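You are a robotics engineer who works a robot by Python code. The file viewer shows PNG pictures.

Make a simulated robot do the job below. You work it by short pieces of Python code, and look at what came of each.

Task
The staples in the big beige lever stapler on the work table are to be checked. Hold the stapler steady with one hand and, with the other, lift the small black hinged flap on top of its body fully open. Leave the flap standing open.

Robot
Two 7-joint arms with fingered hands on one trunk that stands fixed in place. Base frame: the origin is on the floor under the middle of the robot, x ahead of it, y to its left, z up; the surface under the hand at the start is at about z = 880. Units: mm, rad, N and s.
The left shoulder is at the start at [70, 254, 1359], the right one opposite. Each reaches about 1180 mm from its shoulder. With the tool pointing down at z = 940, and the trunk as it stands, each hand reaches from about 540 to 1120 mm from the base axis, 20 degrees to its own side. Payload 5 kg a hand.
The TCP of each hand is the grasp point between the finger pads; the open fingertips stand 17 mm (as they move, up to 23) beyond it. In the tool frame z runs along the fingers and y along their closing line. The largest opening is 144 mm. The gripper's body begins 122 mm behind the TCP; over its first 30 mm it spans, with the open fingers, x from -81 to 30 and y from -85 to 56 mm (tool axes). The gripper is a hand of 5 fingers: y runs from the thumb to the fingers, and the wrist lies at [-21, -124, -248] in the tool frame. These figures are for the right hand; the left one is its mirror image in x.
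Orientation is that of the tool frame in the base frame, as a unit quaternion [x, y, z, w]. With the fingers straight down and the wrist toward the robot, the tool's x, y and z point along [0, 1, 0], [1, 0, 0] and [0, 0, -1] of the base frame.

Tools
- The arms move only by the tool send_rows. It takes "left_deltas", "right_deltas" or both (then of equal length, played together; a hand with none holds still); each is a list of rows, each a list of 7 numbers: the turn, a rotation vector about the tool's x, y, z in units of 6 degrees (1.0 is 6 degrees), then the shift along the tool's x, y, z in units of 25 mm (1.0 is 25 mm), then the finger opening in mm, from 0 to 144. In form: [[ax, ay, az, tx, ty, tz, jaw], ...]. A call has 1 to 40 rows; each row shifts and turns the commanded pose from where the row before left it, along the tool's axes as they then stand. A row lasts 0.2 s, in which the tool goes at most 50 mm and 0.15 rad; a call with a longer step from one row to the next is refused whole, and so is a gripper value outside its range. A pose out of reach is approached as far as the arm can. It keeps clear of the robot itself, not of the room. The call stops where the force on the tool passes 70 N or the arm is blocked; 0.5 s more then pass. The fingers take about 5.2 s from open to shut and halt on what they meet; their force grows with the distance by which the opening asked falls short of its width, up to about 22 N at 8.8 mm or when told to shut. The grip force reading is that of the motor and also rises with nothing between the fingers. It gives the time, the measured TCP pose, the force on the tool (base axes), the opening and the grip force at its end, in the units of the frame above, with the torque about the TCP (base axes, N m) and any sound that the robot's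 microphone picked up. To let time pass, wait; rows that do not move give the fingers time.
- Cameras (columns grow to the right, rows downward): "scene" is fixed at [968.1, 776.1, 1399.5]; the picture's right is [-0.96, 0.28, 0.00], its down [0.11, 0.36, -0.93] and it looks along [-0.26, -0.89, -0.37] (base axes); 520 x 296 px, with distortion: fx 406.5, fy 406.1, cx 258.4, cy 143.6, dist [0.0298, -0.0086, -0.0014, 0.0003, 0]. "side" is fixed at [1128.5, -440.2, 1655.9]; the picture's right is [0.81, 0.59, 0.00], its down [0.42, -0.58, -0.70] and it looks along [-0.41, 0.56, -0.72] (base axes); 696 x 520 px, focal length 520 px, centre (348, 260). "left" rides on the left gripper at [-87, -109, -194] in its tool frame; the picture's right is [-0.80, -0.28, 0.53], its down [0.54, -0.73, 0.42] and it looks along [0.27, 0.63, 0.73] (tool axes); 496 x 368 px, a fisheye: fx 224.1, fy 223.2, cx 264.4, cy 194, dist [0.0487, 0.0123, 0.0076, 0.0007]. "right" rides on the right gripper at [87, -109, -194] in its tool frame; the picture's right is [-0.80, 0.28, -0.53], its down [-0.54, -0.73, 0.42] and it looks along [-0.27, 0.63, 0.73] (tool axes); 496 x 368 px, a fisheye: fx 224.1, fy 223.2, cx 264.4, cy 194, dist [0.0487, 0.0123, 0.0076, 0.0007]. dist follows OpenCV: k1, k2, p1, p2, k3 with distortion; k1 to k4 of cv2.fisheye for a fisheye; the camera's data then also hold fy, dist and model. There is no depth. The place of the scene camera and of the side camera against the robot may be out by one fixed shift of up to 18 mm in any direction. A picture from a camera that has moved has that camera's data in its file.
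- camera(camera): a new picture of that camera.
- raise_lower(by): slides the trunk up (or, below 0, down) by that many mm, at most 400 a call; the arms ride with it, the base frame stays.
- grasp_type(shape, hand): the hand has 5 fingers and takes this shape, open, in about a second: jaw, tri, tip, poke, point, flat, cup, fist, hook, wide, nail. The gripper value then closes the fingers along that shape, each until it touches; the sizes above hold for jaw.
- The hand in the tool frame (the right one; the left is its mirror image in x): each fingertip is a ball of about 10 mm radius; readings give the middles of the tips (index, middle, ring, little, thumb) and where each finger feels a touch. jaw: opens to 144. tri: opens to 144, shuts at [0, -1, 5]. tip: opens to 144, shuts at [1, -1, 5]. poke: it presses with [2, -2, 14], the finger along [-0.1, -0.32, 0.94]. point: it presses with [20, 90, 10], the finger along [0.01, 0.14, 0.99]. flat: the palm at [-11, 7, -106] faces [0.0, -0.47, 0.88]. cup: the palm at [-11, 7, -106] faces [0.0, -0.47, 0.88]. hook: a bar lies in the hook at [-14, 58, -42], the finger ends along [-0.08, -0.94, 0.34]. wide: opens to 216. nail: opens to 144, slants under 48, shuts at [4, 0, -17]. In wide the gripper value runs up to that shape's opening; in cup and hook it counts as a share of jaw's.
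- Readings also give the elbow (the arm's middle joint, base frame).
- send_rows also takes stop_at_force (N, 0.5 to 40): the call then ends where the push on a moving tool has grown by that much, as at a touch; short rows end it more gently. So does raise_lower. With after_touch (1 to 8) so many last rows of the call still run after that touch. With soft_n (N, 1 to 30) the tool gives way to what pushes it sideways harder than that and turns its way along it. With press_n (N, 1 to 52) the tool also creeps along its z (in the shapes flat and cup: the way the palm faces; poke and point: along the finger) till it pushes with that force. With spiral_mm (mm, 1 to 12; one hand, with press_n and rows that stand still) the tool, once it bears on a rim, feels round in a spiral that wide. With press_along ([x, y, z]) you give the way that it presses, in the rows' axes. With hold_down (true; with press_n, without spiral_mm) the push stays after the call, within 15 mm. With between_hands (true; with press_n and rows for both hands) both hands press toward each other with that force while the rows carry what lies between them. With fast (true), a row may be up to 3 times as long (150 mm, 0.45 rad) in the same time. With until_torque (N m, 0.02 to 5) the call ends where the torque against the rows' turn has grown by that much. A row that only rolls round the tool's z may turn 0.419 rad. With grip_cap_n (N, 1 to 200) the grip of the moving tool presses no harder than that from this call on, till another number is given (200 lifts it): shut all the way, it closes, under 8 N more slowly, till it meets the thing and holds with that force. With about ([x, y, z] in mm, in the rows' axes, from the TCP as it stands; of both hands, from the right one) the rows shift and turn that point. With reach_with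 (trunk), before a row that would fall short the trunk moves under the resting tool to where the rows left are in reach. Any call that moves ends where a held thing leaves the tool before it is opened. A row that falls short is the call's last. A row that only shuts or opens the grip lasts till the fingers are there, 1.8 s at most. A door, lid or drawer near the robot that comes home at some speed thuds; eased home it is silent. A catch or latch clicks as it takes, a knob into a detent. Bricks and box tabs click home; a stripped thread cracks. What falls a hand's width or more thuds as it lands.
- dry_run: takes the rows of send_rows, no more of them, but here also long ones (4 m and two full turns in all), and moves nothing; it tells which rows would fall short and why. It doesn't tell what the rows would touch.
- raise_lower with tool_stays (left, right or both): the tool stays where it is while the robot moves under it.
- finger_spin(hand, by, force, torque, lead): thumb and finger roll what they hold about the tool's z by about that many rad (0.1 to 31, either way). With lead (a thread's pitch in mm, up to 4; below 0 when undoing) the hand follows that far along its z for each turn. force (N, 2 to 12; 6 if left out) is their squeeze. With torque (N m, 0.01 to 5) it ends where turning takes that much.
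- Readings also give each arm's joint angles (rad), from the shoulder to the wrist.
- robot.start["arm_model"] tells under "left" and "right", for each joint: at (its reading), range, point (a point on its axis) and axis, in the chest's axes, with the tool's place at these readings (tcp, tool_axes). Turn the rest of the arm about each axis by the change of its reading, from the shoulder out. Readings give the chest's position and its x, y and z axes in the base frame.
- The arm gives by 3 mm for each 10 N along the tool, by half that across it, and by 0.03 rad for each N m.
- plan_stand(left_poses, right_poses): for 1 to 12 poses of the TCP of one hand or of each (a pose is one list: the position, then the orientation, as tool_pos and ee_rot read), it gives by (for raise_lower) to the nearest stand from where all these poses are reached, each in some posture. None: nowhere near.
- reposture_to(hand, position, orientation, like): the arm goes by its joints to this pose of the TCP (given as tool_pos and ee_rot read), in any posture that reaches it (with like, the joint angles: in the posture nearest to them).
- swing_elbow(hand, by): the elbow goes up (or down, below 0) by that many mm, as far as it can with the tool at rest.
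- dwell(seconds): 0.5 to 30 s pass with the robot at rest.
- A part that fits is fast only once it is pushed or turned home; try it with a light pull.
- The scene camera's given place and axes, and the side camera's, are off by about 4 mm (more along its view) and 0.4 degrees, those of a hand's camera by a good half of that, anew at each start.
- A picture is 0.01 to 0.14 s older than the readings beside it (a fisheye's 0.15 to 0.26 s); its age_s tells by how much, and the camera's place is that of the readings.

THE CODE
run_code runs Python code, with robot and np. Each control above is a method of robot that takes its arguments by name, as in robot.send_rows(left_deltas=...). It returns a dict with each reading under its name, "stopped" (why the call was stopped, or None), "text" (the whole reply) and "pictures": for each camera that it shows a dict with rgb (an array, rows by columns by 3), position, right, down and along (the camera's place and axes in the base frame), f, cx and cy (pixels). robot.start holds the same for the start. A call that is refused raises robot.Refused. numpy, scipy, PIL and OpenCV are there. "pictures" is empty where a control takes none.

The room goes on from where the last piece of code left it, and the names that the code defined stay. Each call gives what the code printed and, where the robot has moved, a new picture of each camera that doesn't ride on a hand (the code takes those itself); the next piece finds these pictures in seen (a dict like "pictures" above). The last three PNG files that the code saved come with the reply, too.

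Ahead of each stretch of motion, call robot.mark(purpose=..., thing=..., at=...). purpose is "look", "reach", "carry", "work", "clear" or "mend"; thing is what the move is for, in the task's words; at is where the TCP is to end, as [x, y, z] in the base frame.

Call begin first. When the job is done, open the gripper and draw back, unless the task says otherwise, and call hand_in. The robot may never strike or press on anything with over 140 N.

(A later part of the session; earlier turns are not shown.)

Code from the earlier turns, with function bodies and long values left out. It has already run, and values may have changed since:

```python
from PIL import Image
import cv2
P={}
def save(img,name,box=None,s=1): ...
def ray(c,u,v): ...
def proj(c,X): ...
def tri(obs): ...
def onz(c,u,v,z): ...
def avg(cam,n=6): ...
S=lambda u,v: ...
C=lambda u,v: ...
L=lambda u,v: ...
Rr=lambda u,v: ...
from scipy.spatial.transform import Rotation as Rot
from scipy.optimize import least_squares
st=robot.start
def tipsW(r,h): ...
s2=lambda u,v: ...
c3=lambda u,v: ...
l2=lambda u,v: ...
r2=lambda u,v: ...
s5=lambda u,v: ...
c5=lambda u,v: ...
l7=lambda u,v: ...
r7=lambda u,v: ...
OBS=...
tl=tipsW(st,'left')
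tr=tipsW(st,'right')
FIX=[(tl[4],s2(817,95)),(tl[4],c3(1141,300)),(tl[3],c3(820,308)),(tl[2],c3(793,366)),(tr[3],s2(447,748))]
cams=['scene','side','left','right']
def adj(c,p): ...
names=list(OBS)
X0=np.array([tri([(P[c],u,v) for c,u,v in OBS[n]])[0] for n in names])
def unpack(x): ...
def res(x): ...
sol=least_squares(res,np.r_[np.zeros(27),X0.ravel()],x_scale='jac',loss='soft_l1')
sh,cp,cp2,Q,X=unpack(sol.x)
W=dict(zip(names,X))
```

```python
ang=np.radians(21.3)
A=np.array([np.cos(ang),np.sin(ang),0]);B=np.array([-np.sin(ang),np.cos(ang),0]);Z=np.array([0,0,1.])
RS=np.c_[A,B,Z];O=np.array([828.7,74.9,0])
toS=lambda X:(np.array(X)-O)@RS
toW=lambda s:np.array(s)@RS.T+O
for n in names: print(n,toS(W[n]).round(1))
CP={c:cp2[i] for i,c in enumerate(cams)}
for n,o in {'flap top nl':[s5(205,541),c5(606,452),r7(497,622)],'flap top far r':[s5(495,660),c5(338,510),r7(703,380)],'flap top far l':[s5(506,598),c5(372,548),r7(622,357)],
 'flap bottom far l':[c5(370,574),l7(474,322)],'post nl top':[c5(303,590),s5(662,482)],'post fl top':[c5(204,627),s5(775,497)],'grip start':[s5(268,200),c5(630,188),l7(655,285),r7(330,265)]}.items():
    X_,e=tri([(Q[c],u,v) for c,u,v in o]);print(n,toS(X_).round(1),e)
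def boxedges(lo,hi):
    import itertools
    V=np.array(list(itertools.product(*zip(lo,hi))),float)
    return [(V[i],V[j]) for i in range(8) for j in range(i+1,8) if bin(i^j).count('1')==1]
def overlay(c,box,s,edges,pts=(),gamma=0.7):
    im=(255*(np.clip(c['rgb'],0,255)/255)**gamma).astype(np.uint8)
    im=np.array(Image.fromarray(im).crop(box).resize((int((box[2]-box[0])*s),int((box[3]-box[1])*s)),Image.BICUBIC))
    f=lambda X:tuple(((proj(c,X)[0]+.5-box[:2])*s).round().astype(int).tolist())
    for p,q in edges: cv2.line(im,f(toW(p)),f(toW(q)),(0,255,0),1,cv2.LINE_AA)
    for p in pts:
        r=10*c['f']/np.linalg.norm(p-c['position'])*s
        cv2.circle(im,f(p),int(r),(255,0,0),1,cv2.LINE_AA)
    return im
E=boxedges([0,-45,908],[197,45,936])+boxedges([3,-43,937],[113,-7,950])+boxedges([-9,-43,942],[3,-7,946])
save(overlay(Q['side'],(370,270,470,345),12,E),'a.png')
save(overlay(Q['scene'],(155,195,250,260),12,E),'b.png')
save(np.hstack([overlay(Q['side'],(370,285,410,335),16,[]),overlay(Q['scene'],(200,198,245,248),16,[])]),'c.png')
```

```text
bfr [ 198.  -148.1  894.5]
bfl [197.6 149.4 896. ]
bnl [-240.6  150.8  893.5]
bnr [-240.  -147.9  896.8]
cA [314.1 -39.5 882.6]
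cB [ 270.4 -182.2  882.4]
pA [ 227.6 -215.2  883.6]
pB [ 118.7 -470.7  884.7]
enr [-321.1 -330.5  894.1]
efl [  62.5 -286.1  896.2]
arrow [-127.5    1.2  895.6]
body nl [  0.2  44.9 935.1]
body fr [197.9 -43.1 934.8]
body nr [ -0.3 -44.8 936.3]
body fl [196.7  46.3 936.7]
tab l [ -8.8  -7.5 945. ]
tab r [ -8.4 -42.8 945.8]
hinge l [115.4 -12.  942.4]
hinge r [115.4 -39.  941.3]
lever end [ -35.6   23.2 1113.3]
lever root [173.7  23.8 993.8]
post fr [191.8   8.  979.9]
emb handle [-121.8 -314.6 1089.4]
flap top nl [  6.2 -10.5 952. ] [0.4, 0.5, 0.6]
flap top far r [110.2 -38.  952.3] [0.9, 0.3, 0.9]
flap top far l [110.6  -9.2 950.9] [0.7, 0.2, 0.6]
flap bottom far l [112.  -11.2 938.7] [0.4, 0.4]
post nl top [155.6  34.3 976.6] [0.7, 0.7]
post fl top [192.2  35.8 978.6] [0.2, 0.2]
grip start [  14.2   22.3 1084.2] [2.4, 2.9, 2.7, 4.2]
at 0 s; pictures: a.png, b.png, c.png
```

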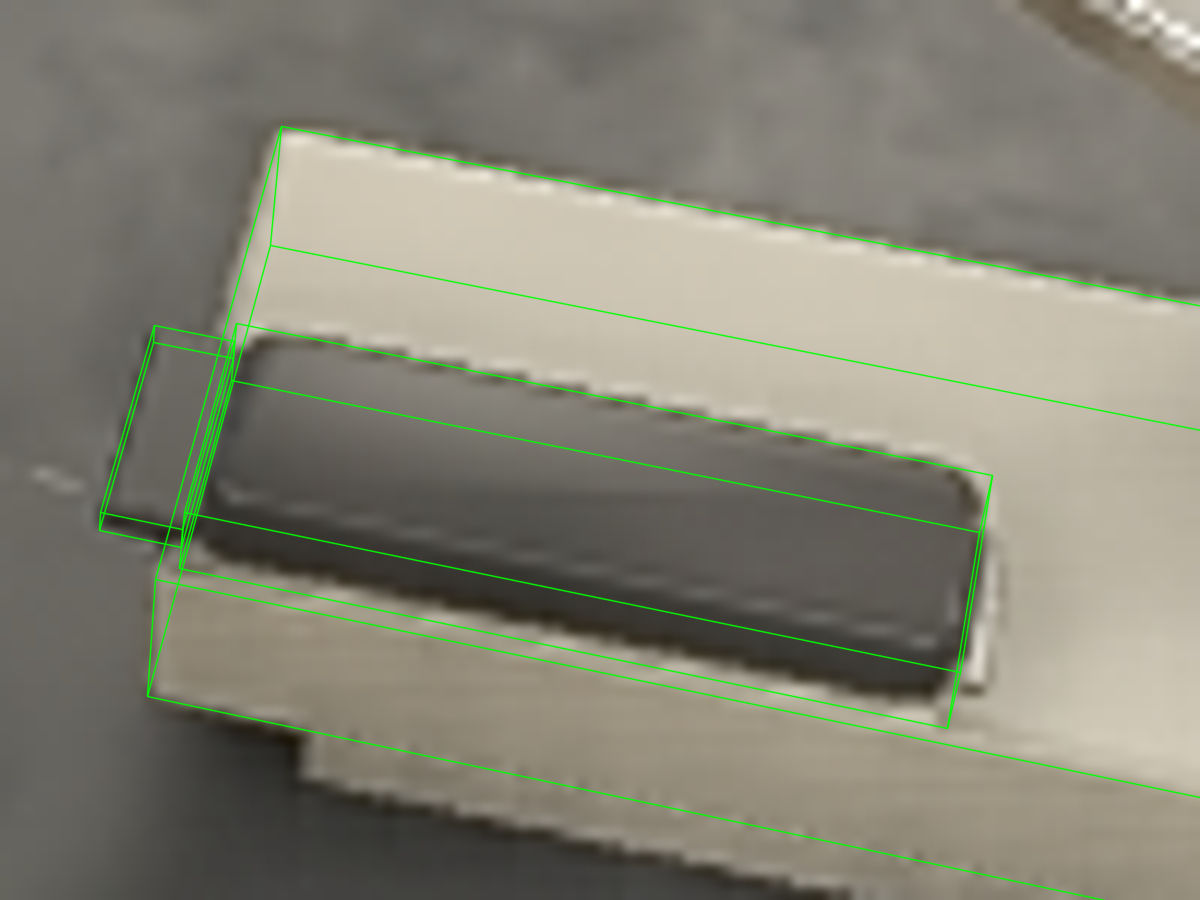

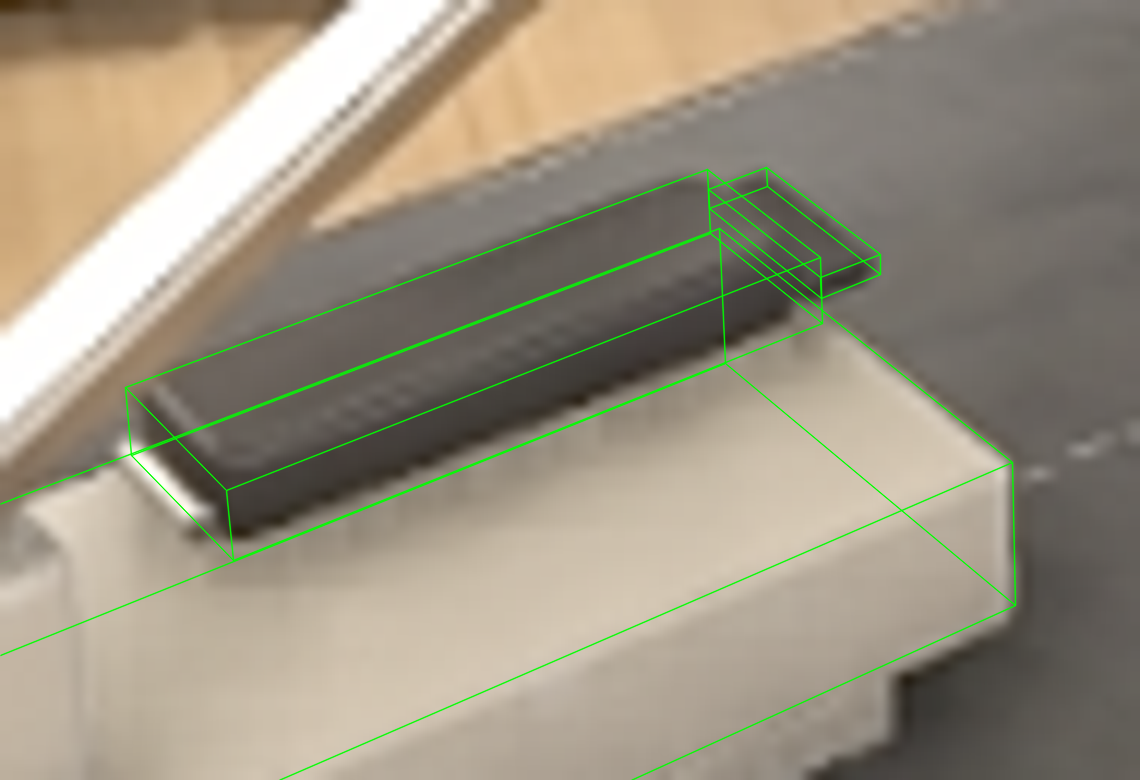

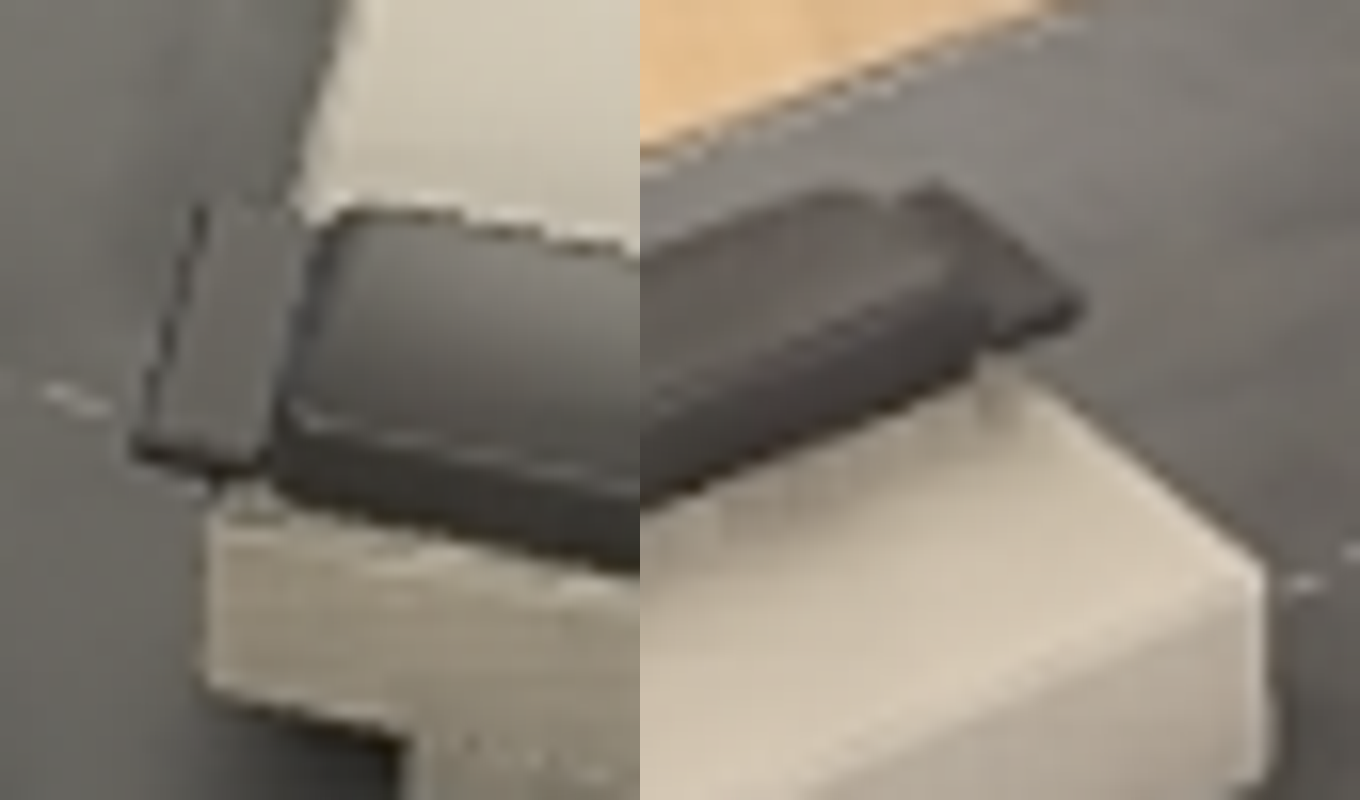

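```python
for n,o in {'emb grip start':[s2(540,835),c3(556,348)],'emb root':[s2(668,1000),c3(460,437)],'stamp1 top':[s2(1044,443),l2(582,448),r2(1030,158)],'stamp2 top':[s2(1077,398),l2(528,484)],
   'mug rim':[s2(1256,492),r2(1137,78)],'pencil':[s2(927,196),l2(432,692)]}.items():
    X_,e=tri([(Q[c],u,v) for c,u,v in o]);print(n,X_,toS(X_).round(1),e)
EP=boxedges([156,7,936],[194,39,979])
save(np.hstack([overlay(Q['side'],(460,270,520,340),11,EP+E[:12]),overlay(Q['scene'],(115,222,175,292),11,EP+E[:12])]),'a.png')
def rows_from(p0,R0,poses,jaws):
    rows=[];p=np.array(p0,float);Rc=R0
    if np.isscalar(jaws): jaws=[jaws]*len(poses)
    for (q,Rn),j in zip(poses,jaws):
        rows.append([*((Rc.inv()*Rn).as_rotvec()/np.radians(6)).tolist(),*(Rc.inv().apply(q-p)/25).tolist(),float(j)])
        p=np.array(q);Rc=Rn
    return rows
def RL(phi):
    phi=np.radians(phi);y=A;z=-B*np.sin(phi)-Z*np.cos(phi)
    return Rot.from_matrix(np.c_[np.cross(y,z),y,z])
def RR(th,rho,psi):
    R0=Rot.from_matrix(np.c_[-Z,B,A])
    return Rot.from_rotvec(Z*np.radians(psi))*Rot.from_rotvec(B*np.radians(th))*Rot.from_rotvec(A*np.radians(rho))*R0
pose=lambda r,h:(np.array(r[h+'_tool_pos'],float),Rot.from_quat(r[h+'_ee_rot']))
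pl0,Rl0=pose(st,'left');pr0,Rr0=pose(st,'right')
TIP=np.array([20,88.6,0.])
d=robot.dry_run(left_deltas=rows_from(pl0,Rl0,[(toW([175,28,955]),RL(45))],60));print(d)
for th,rho,psi in [(25,-10,0),(25,0,0),(30,0,0),(20,-20,0)]:
    R_=RR(th,rho,psi)
    ps=[(toW(s)-R_.apply(TIP),R_) for s in [(-40,-25,935),(-12,-25,925),(30,-25,1010),(150,-25,1045)]]
    d=robot.dry_run(right_deltas=rows_from(pr0,Rr0,ps,144));print(th,rho,psi,np.degrees((Rr0.inv()*R_).magnitude()),d['text'])
    print('  wrist',toS(ps[1][0]+R_.apply([-21,-124,-248])),'cam',toS(ps[1][0]+R_.apply([87,-109,-194])))
```

```text
emb grip start [ 865.4 -259.  1063. ] [ -87.1 -324.4 1063. ] [1.9, 1.9]
emb root [ 961.1 -269.   983.6] [  -1.6 -368.5  983.6] [9.2, 9.2]
stamp1 top [941.6 398.5 945.9] [222.7 260.5 945.9] [1.9, 3.5, 1.8]
stamp2 top [939.7 492.6 943. ] [255.1 348.8 943. ] [2.7, 2.7]
mug rim [1133.2  412.3  976.7] [406.3 203.7 976.7] [0.2, 0.2]
pencil [ 691.4  618.6 1053.5] [  69.6  556.4 1053.5] [19.0, 19.0]
{'stopped': None, 'text': 'every row is in reach\nleft fingertips at the last pose, as now bent (base frame): [[1061.0, 185.0, 960.0], [1055.0, 201.0, 941.0], [1049.0, 221.0, 929.0], [1034.0, 251.0, 932.0], [905.0, 133.0, 954.0]]', 'every row is in reach': '', 'left fingertips at the last pose, as now bent (base frame)': [[1061.0, 185.0, 960.0], [1055.0, 201.0, 941.0], [1049.0, 221.0, 929.0], [1034.0, 251.0, 932.0], [905.0, 133.0, 954.0]], 'pictures': {}}
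25 -10 0 131.17167213169878 right hand would fall short: row 1, 2, 3, 4 (row 1: joint 5, 7 at its end (1 is at the shoulder); short by 68.0 mm and 0.489 rad; another posture of the arm reaches the last pose; with reach_with the robot looks for a place from which the rows are in reach)
right fingertips at the last pose, as now bent (base frame): [[987.0, 105.0, 1056.0], [995.0, 114.0, 1078.0], [997.0, 120.0, 1101.0], [984.0, 115.0, 1132.0], [1058.0, -39.0, 1091.0]]
  wrist [-204.098 -227.251 1099.862] cam [-201.208 -231.232  978.286]
25 0 0 123.17953170641123 right hand would fall short: row 1, 2, 3, 4 (row 1: joint 5, 7 at its end (1 is at the shoulder); short by 72.0 mm and 0.524 rad; another posture of the arm reaches the last pose; with reach_with the robot looks for a place from which the rows are in reach)
right fingertips at the last pose, as now bent (base frame): [[987.0, 103.0, 1055.0], [997.0, 108.0, 1077.0], [1001.0, 110.0, 1101.0], [989.0, 102.0, 1132.0], [1048.0, -49.0, 1064.0]]
  wrist [-219.437 -237.6   1066.968] cam [-216.139 -222.6    946.265]
30 0 0 121.50812866581539 right hand would fall short: row 1, 2, 3 (row 1: joint 5, 7 at its end (1 is at the shoulder); short by 45.0 mm and 0.297 rad; another posture of the arm reaches the last pose; with reach_with the robot looks for a place from which the rows are in reach)
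right fingertips at the last pose, as now bent (base frame): [[988.0, 103.0, 1054.0], [1000.0, 109.0, 1075.0], [1005.0, 112.0, 1098.0], [996.0, 105.0, 1130.0], [1050.0, -49.0, 1063.0]]
  wrist [-206.274 -237.6   1084.507] cam [-213.509 -222.6    963.976]
20 -20 0 140.5218154318575 right hand would fall short: row 1, 2, 3, 4 (row 1: joint 5, 7 at its end (1 is at the shoulder); short by 87.0 mm and 0.681 rad; another posture of the arm reaches the last pose; with reach_with the robot looks for a place from which the rows are in reach)
right fingertips at the last pose, as now bent (base frame): [[985.0, 107.0, 1058.0], [990.0, 119.0, 1079.0], [989.0, 127.0, 1101.0], [971.0, 126.0, 1130.0], [1059.0, -27.0, 1119.0]]
  wrist [-206.997 -210.756 1114.353] cam [-192.719 -233.599  995.697]
at 0 s; pictures: scene, side, a.png
```

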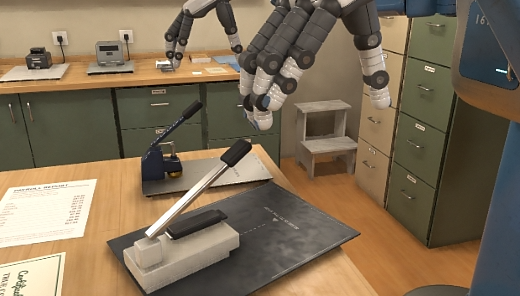

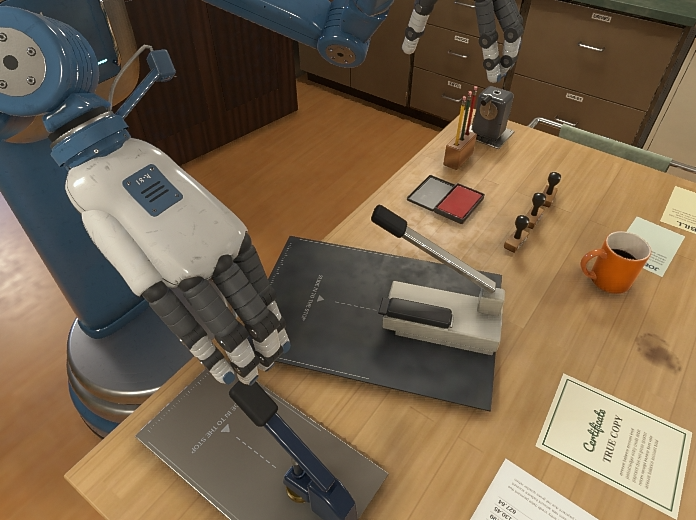

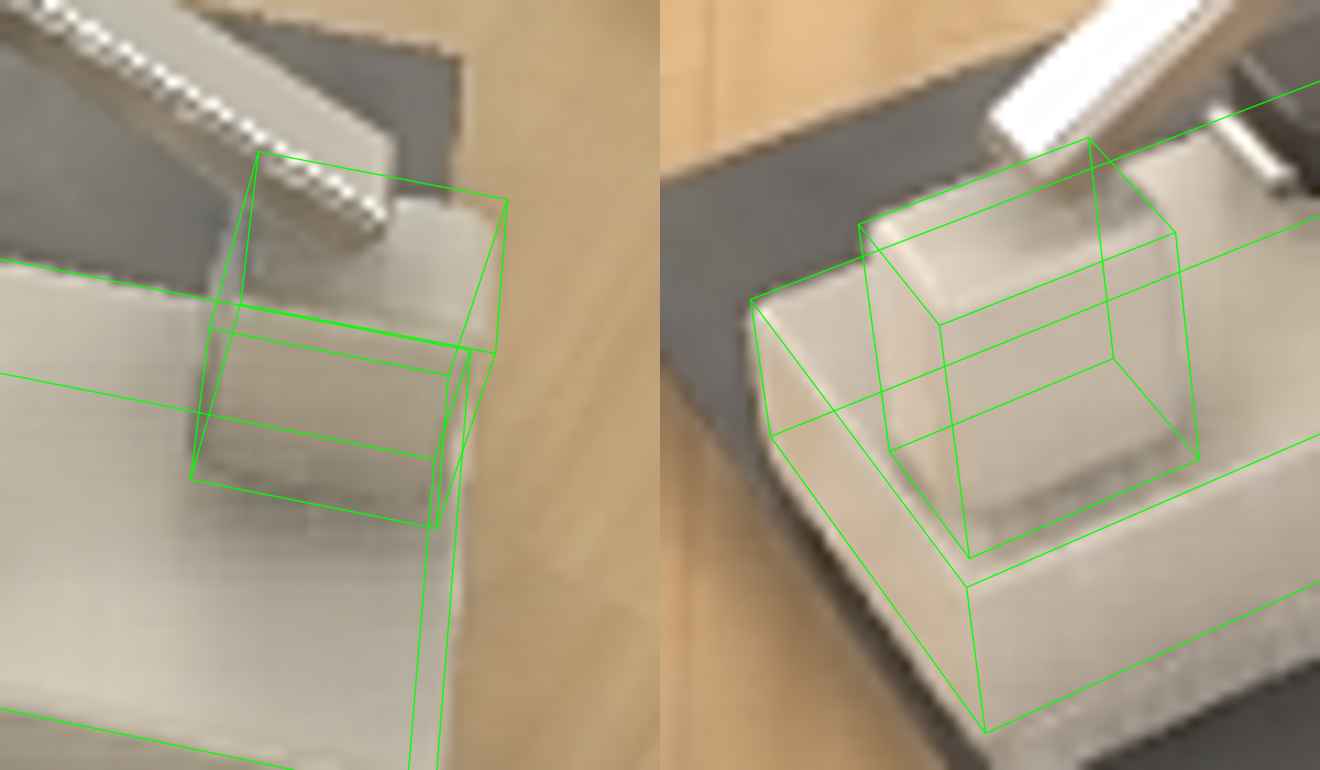

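```python
FD=np.array([0.01,0.14,0.99])
def Rf(thf,psif,roll):
    # finger direction: pitch thf down, yaw psif left; roll 0 = back of hand up, + = pronation (thumb down)
    t,p=np.radians([thf,psif]);f=np.cos(t)*(np.cos(p)*A+np.sin(p)*B)-np.sin(t)*Z
    left=np.cross(Z,f);left/=np.linalg.norm(left);up=np.cross(f,left)
    Mw=Rot.from_rotvec(-f*np.radians(roll)).as_matrix()@np.c_[left,up,f]
    ft=FD/np.linalg.norm(FD);xt=np.cross([0,1,0],ft);xt/=np.linalg.norm(xt)
    return Rot.from_matrix(Mw@np.c_[xt,np.cross(ft,xt),ft].T)
for thf in (30,35,40,45):
  for psif in (0,15,30):
    for roll in (30,45,60,75):
        R_=Rf(thf,psif,roll)
        ps=[(toW(s)-R_.apply(TIP),R_) for s in [(-40,-25,935),(-12,-25,922),(30,-25,1010),(160,-25,1040)]]
        cam=toS(ps[1][0]+R_.apply([87,-109,-194]))
        if cam[2]<940: continue
        d=robot.dry_run(right_deltas=rows_from(pr0,Rr0,ps,144))
        print(thf,psif,roll,round(np.degrees((Rr0.inv()*R_).magnitude())),'wrist',toS(ps[1][0]+R_.apply([-21,-124,-248])).round(),'cam',cam.round(),d['text'].split('\n')[0][:135])
```

```text
35 0 75 104 wrist [-243. -205. 1073.] cam [-255. -170.  957.] right hand would fall short: row 1, 2 (row 1: joint 5, 7 at its end (1 is at the shoulder); short by 24.0 mm and 0.175 rad; another pos
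35 15 75 116 wrist [-188. -258. 1073.] cam [-209. -228.  957.] right hand would fall short: row 1, 2 (row 1: joint 5, 7 at its end (1 is at the shoulder); short by 9.0 mm and 0.07 rad; another postu
35 30 75 129 wrist [-122. -296. 1073.] cam [-150. -272.  957.] right hand would fall short: row 1, 2, 4 (row 1: joint 5, 7 at its end (1 is at the shoulder); short by 8.0 mm and 0.07 rad; no clear p
40 0 60 89 wrist [-258. -196. 1057.] cam [-272. -137.  953.] every row is in reach
40 0 75 102 wrist [-229. -205. 1093.] cam [-251. -170.  978.] every row is in reach
40 15 60 102 wrist [-206. -254. 1057.] cam [-235. -200.  953.] every row is in reach
40 15 75 115 wrist [-175. -255. 1093.] cam [-205. -227.  978.] every row is in reach
40 30 60 115 wrist [-140. -297. 1057.] cam [-182. -252.  953.] right hand would fall short: row 4 (row 4: the arm is stretched; short by 14.0 mm and 0.0 rad; the last pose is in reach with the trunk
40 30 75 128 wrist [-110. -289. 1093.] cam [-146. -270.  978.] right hand would fall short: row 4 (row 4: the arm is stretched; short by 37.0 mm and 0.0 rad; no clear posture reaches the last pose f
45 0 30 62 wrist [-301. -146. 1023.] cam [-295.  -50.  949.] every row is in reach
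45 0 45 74 wrist [-276. -176. 1048.] cam [-286.  -95.  958.] every row is in reach
45 0 60 87 wrist [-246. -196. 1078.] cam [-269. -137.  975.] every row is in reach
45 0 75 101 wrist [-213. -205. 1111.] cam [-245. -170.  999.] every row is in reach
45 15 30 74 wrist [-260. -217. 1023.] cam [-279. -122.  949.] every row is in reach
45 15 45 87 wrist [-227. -240. 1048.] cam [-258. -164.  958.] every row is in reach
45 15 60 100 wrist [-193. -251. 1078.] cam [-231. -199.  975.] every row is in reach
45 15 75 114 wrist [-159. -251. 1111.] cam [-199. -225.  999.] every row is in reach
45 30 30 87 wrist [-202. -274. 1023.] cam [-244. -188.  949.] every row is in reach
45 30 45 100 wrist [-165. -288. 1048.] cam [-214. -223.  958.] every row is in reach
45 30 60 114 wrist [-129. -290. 1078.] cam [-179. -250.  975.] right hand would fall short: row 4 (row 4: the arm is stretched; short by 19.0 mm and 0.0 rad; no clear posture reaches the last pose f
45 30 75 128 wrist [ -96. -281. 1111.] cam [-141. -267.  999.] right hand would fall short: row 4 (row 4: the arm is stretched; short by 46.0 mm and 0.0 rad; no clear posture reaches the last pose f
at 0 s; pictures: scene, side
```

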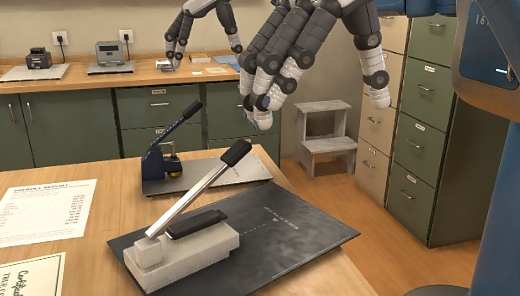

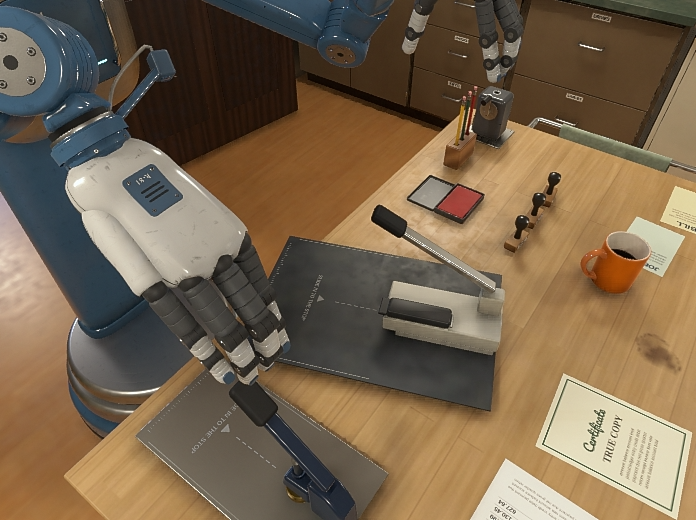

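```python
Rg=Rf(42,3,58)
robot.mark(purpose='reach',thing='small black hinged flap of the stapler',at=(toW([-45,-26,945])-Rg.apply(TIP)).round().tolist())
r=robot.grasp_type(shape='point',hand='right');print(r['text'])
def shot(c,n=4): return adj(avg(c,n),CP[c]) if c in('scene','side') else handadj(avg(c,n),c)
def handadj(c,h):
    M0=np.array([P[h][k] for k in('right','down','along')]);M1=np.array([c[k] for k in('right','down','along')])
    T=M1.T@M0
    return adj(c,np.r_[T@CP[h][:3],T@CP[h][3:]])
cs,cc,cr=shot('side'),shot('scene'),shot('right')
tw=tipsW(r,'right')
save(overlay(cs,(0,20,340,440),2.5,[],tw,1),'a.png');save(overlay(cc,(140,0,270,90),7,[],tw,1),'b.png');save(overlay(cr,(0,0,496,368),2,[],tw,1),'c.png')
```

```text
t: 1.6
left_tool_pos: [760.5, 339.5, 1257.3]
left_ee_rot: [0.707, 0.707, -0.001, 0.0]
left_contact_force: [0.4, 0.0, 0.0]
left_ft_torque: [0.0, -0.02, 0.01]
left_finger_gap: 143.3
left_finger_force: 0.1
left_shape: jaw
left_fingertips: [[-8.9, 80.6, 5.6], [16.1, 82.4, 5.9], [38.8, 83.0, -0.1], [60.9, 79.9, -26.2], [-0.4, -82.7, 2.7]]
left_joint angles: [0.967, 0.586, -0.26, 1.88, 0.695, -1.981, 0.419]
left_elbow: [413.8, 505.6, 1167.0]
right_tool_pos: [796.3, -245.7, 1208.1]
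right_ee_rot: [0.707, 0.707, -0.002, 0.0]
right_contact_force: [0.3, 0.1, 0.1]
right_ft_torque: [-0.04, -0.03, -0.01]
right_finger_gap: 0.1
right_finger_force: 0.0
right_shape: point
right_fingertips: [[20.1, 95.2, -2.6], [-14.3, -11.1, -75.6], [-35.5, -15.1, -84.2], [-54.0, -15.5, -87.0], [25.5, 56.3, -36.3]]
right_joint angles: [1.395, 0.84, -1.112, 1.838, -2.124, 1.518, -2.253]
right_elbow: [404.9, -582.7, 1313.1]
trunk travel left (down, up): [-457.0, 483.0]
chest position: [8.4, 0.1, 1359.0]
chest axes: [[1.0, 0.0, -0.006], [0.0, 1.0, 0.0], [0.006, 0.0, 1.0]]
at 2 s; pictures: scene, side, a.png, b.png, c.png
```

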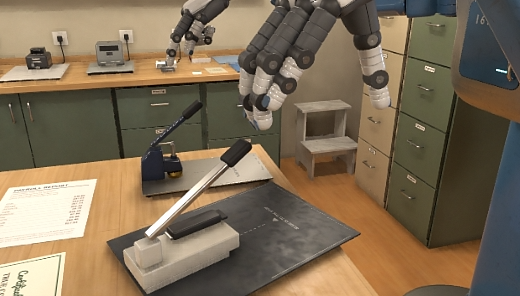

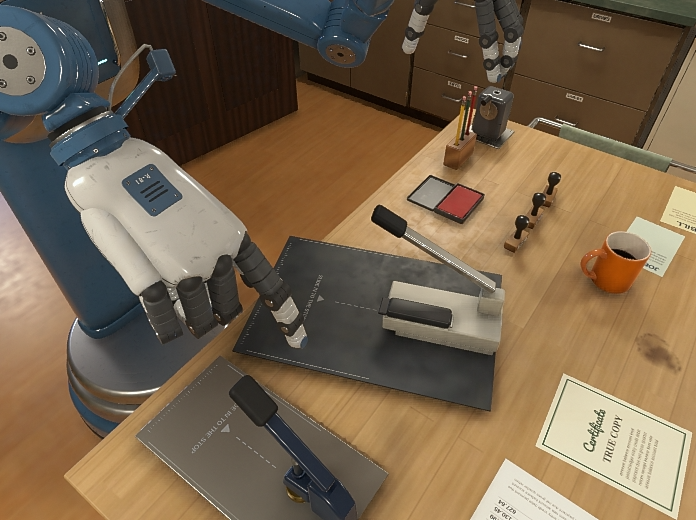

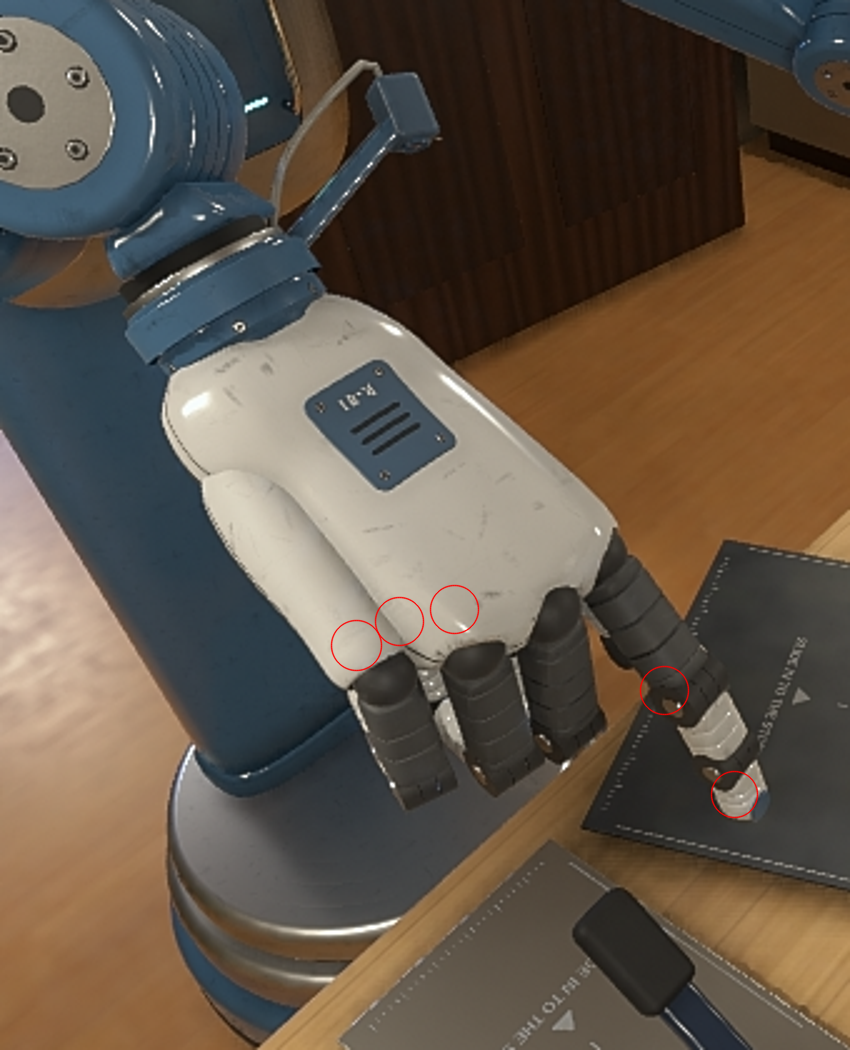

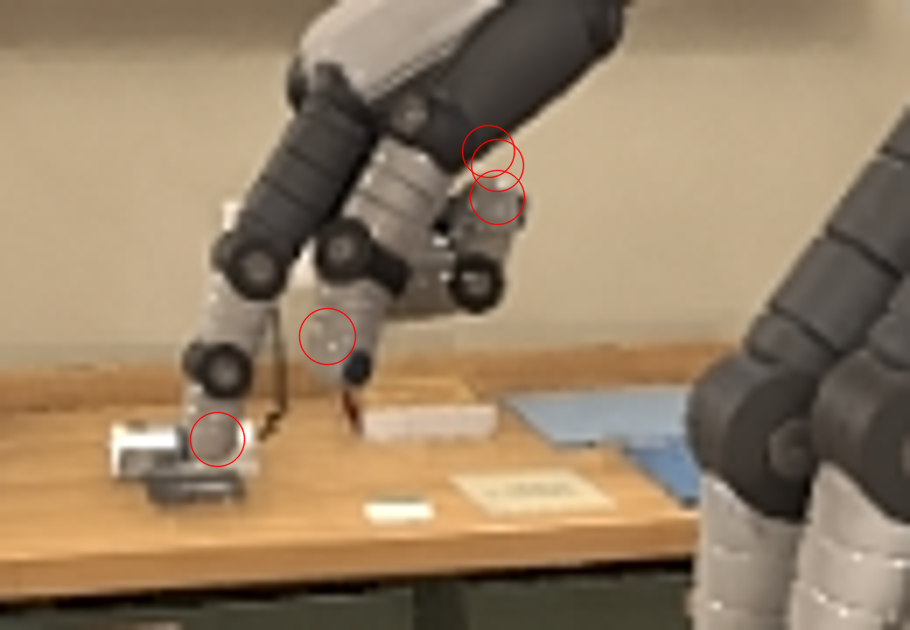

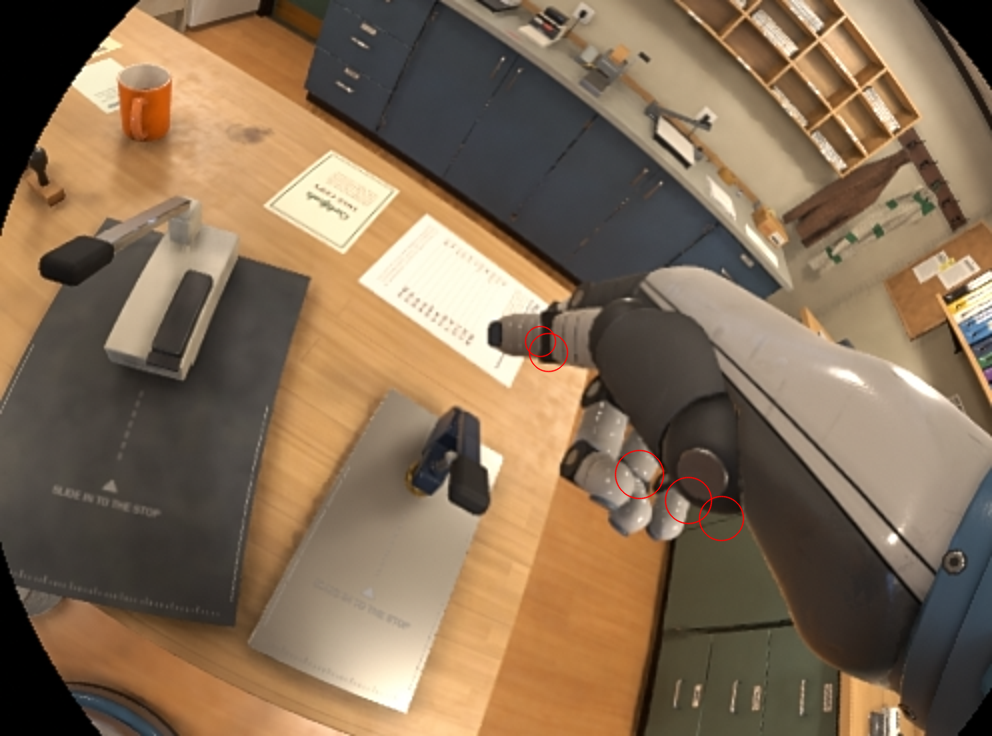

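```python
from scipy.spatial.transform import Slerp
rc=robot.camera(camera='side');print(rc['text'])
def seg(p,a,b):
    a=np.array(a,float);b=np.array(b,float);t=np.clip((p-a)@(b-a)/((b-a)@(b-a)),0,1);return np.linalg.norm(p-a-t*(b-a))
def boxd(p,lo,hi): return np.linalg.norm(np.maximum(0,np.maximum(np.array(lo)-p,p-np.array(hi))))
OB={'lever':lambda p:seg(p,[174,23.5,994],[10,23.5,1087])-12,'grip':lambda p:seg(p,[10,23.5,1087],[-28,23.5,1109])-20,
 'body':lambda p:boxd(p,[0,-45,895],[197,45,936]),'flap':lambda p:boxd(p,[-9,-43,940],[114,-7,951]),'post':lambda p:boxd(p,[156,7,936],[194,39,979]),
 'board':lambda p:p[2]-896,'emb':lambda p:seg(p,[-120,-315,1088],[20,-365,985])-22,'embbody':lambda p:seg(p,[-30,-350,940],[20,-365,940])-45,
 'stamps':lambda p:seg(p,[223,260,935],[290,440,935])-25,'mug':lambda p:seg(p,[406,204,900],[406,204,950])-70,'pencil':lambda p:seg(p,[70,556,900],[70,556,1060])-50}
COMMON=[((-21,-124,-248),58),((-21,-158,-292),65),((-21,-85,-198),45),((87,-109,-194),22),((93,-122,-209),25),((-20,-40,-150),48),((-50,0,-115),32),((0,0,-115),32),((15,45,-100),18),((-60,35,-100),20)]
HR=COMMON+[((20,89,0),10),((20,86,-26),12),((20,76,-62),14),((20,30,-40),20),((-15,35,-40),20),((-55,30,-45),22),((15,-30,-80),25)]
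def HL(g):
    h=g/2+10
    m=COMMON+[((9,h,7),10),((-16,h,7),10),((-39,h,1),10),((-60,h,-20),10),((0,-h,5),10),((0,-h-3,-20),13),((0,-h-8,-55),17),((0,-45,-95),25),((9,h+10,-22),12),((9,h+22,-55),14),((-16,h+24,-55),14),((-42,h+22,-58),14),((-66,h+10,-65),14)]
    return [((-p[0],p[1],p[2]),r_) for p,r_ in m]
def clear(poses,models):
    out={}
    for i,((p,R_),m) in enumerate(zip(poses,models)):
        for c,r_ in m:
            s=toS(p+R_.apply(c))
            for n,f in OB.items():
                dd=f(s)-r_
                if n not in out or dd<out[n][0]: out[n]=(round(float(dd)),i,c)
    return {k:v for k,v in out.items() if v[0]<70}
def bez(pts,t):
    pts=[np.array(p,float) for p in pts]
    while len(pts)>1: pts=[(1-t)*a+t*b for a,b in zip(pts,pts[1:])]
    return pts[0]
ease=lambda n:[(1-np.cos(np.pi*i/n))/2 for i in range(1,n+1)]
pl0,Rl0=pose(r,'left');pr0,Rr0=pose(r,'right')
RLg=RL(45);GL=np.array([175,28,954.])
PL=GL+np.array([0,38,38])
N=22;ts=ease(N)
sl=Slerp([0,1],Rot.concatenate([Rl0,RLg]));sr=Slerp([0,1],Rot.concatenate([Rr0,Rg]))
lp=[(bez([pl0,toW(PL+[0,70,70]),toW(PL)],t),sl(t)) for t in ts];lj=[144+(66-144)*min(1,(i+1)/17) for i in range(N)]
t0=pr0+Rr0.apply(TIP);PR=np.array([-55,-28,960.]);print(toS(t0))
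rp=[(bez([t0,toW(PR+[-45,-45,75]),toW(PR)],t)-sr(t).apply(TIP),sr(t)) for t in ts]
print(clear(lp,[HL(g) for g in lj]));print(clear([(toW(GL),RLg)],[HL(60)]));print(clear(rp,[HR]*N))
lrows=rows_from(pl0,Rl0,lp,lj);rrows=rows_from(pr0,Rr0,rp,0)
for w in (lrows,rrows): w=np.array(w);print(np.linalg.norm(w[:,:3],axis=1).max()*np.radians(6),np.linalg.norm(w[:,3:6],axis=1).max()*25)
d=robot.dry_run(left_deltas=lrows,right_deltas=rrows);print(d['text'])
print(lp[-1][0]+RLg.apply(r['left_fingertips'][0]),rp[-1][0]+Rg.apply(r['right_fingertips'][0]))
```

```text
taken
[ -56.833 -300.481 1207.793]
{'lever': (25, 21, (0, -43.0, 5)), 'body': (43, 21, (16, 43.0, 7)), 'post': (22, 21, (-9, 43.0, 7)), 'board': (58, 21, (60, 43.0, -20))}
{'lever': (21, 0, (0, -48.0, -55)), 'body': (4, 0, (0, -40.0, 5)), 'flap': (28, 0, (0, -40.0, 5)), 'post': (11, 0, (16, 40.0, 7)), 'board': (20, 0, (60, 40.0, -20))}
{'body': (50, 21, (20, 89, 0)), 'flap': (37, 21, (20, 89, 0)), 'board': (54, 21, (20, 89, 0)), 'emb': (53, 7, (-55, 30, -45))}
0.061462838421666624 28.700447491232843
0.11069600750183252 25.653245956464342
every row is in reach
left fingertips at the last pose, as now bent (base frame): [[1047.0, 220.0, 996.0], [1041.0, 237.0, 978.0], [1035.0, 256.0, 966.0], [1020.0, 287.0, 969.0], [891.0, 168.0, 991.0]]
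right fingertips at the last pose, as now bent (base frame): [[786.0, 36.0, 965.0], [754.0, -86.0, 1006.0], [763.0, -96.0, 1026.0], [774.0, -102.0, 1038.0], [757.0, -6.0, 973.0]]
[1046.59   219.686  994.333] [786.24   34.7   963.741]
at 2 s; pictures: scene, side
```

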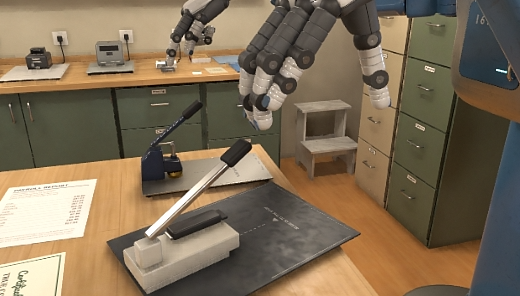

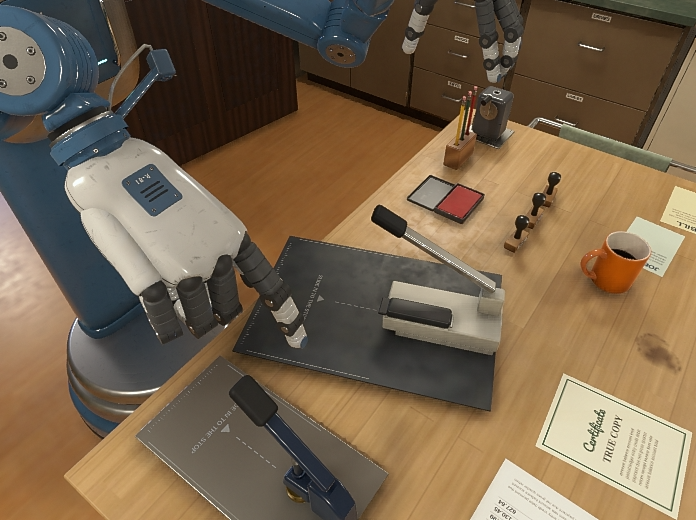

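```python
N=18;ts=ease(N)
lp=[(bez([pl0,toW(PL+[0,70,70]),toW(PL)],t),sl(t)) for t in ts];lj=[144+(64-144)*min(1,(i+1)/15) for i in range(N)]
robot.mark(purpose='reach',thing='big beige lever stapler',at=toW(GL).round().tolist())
r=robot.send_rows(left_deltas=rows_from(pl0,Rl0,lp,lj));print(r['text'])
print(toS(r['left_tool_pos']),toS(tipsW(r,'left')))
cs,cc,cl,cr=shot('side'),shot('scene'),shot('left'),shot('right')
tw=tipsW(r,'left')
save(overlay(cs,(360,150,560,370),4.5,E+EP,tw,1),'a.png');save(overlay(cr,(0,20,180,210),5,E+EP,tw,1),'b.png');save(overlay(cl,(0,0,496,368),2.6,E+EP,tw,.9),'c.png')
```

```text
t: 6.3
left_tool_pos: [968.0, 200.4, 993.7]
left_ee_rot: [0.52, 0.764, -0.214, 0.315]
left_contact_force: [-0.2, 0.4, -0.6]
left_ft_torque: [0.04, 0.01, 0.01]
left_finger_gap: 63.9
left_finger_force: 0.1
left_shape: jaw
left_fingertips: [[-7.3, 42.2, 5.5], [15.4, 40.7, 4.9], [39.0, 43.3, 0.0], [60.9, 46.1, -16.3], [-1.1, -42.7, 4.7]]
left_joint angles: [0.644, 0.291, -0.204, 1.389, 0.602, -1.021, 0.78]
left_elbow: [370.8, 382.8, 1020.7]
right_tool_pos: [796.5, -246.2, 1207.6]
right_ee_rot: [0.707, 0.707, -0.001, 0.0]
right_contact_force: [-0.8, 0.1, -1.1]
right_ft_torque: [0.01, -0.01, 0.02]
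right_finger_gap: 136.4
right_finger_force: 0.1
right_shape: point
right_fingertips: [[19.0, 88.8, -0.5], [-14.1, -9.7, -81.9], [-35.8, -12.8, -89.2], [-53.4, -14.0, -94.5], [25.1, 43.7, -38.0]]
right_joint angles: [1.395, 0.84, -1.112, 1.838, -2.122, 1.517, -2.255]
right_elbow: [402.1, -576.7, 1314.5]
left joints allow a turn about the tool's z of: [1.571, -1.92]
trunk travel left (down, up): [-457.0, 483.0]
chest position: [8.7, -1.2, 1358.9]
chest axes: [[1.0, 0.0, -0.0063], [0.0, 1.0, 0.0005], [0.0063, -0.0005, 1.0]]
[175.373  66.326 993.7  ] [[217.608  57.443 994.965]
 [216.05   73.97  979.398]
 [218.576  94.181 966.251]
 [221.268 121.218 962.392]
 [132.691  62.06  991.113]]
at 6 s; pictures: scene, side, a.png, b.png, c.png
```

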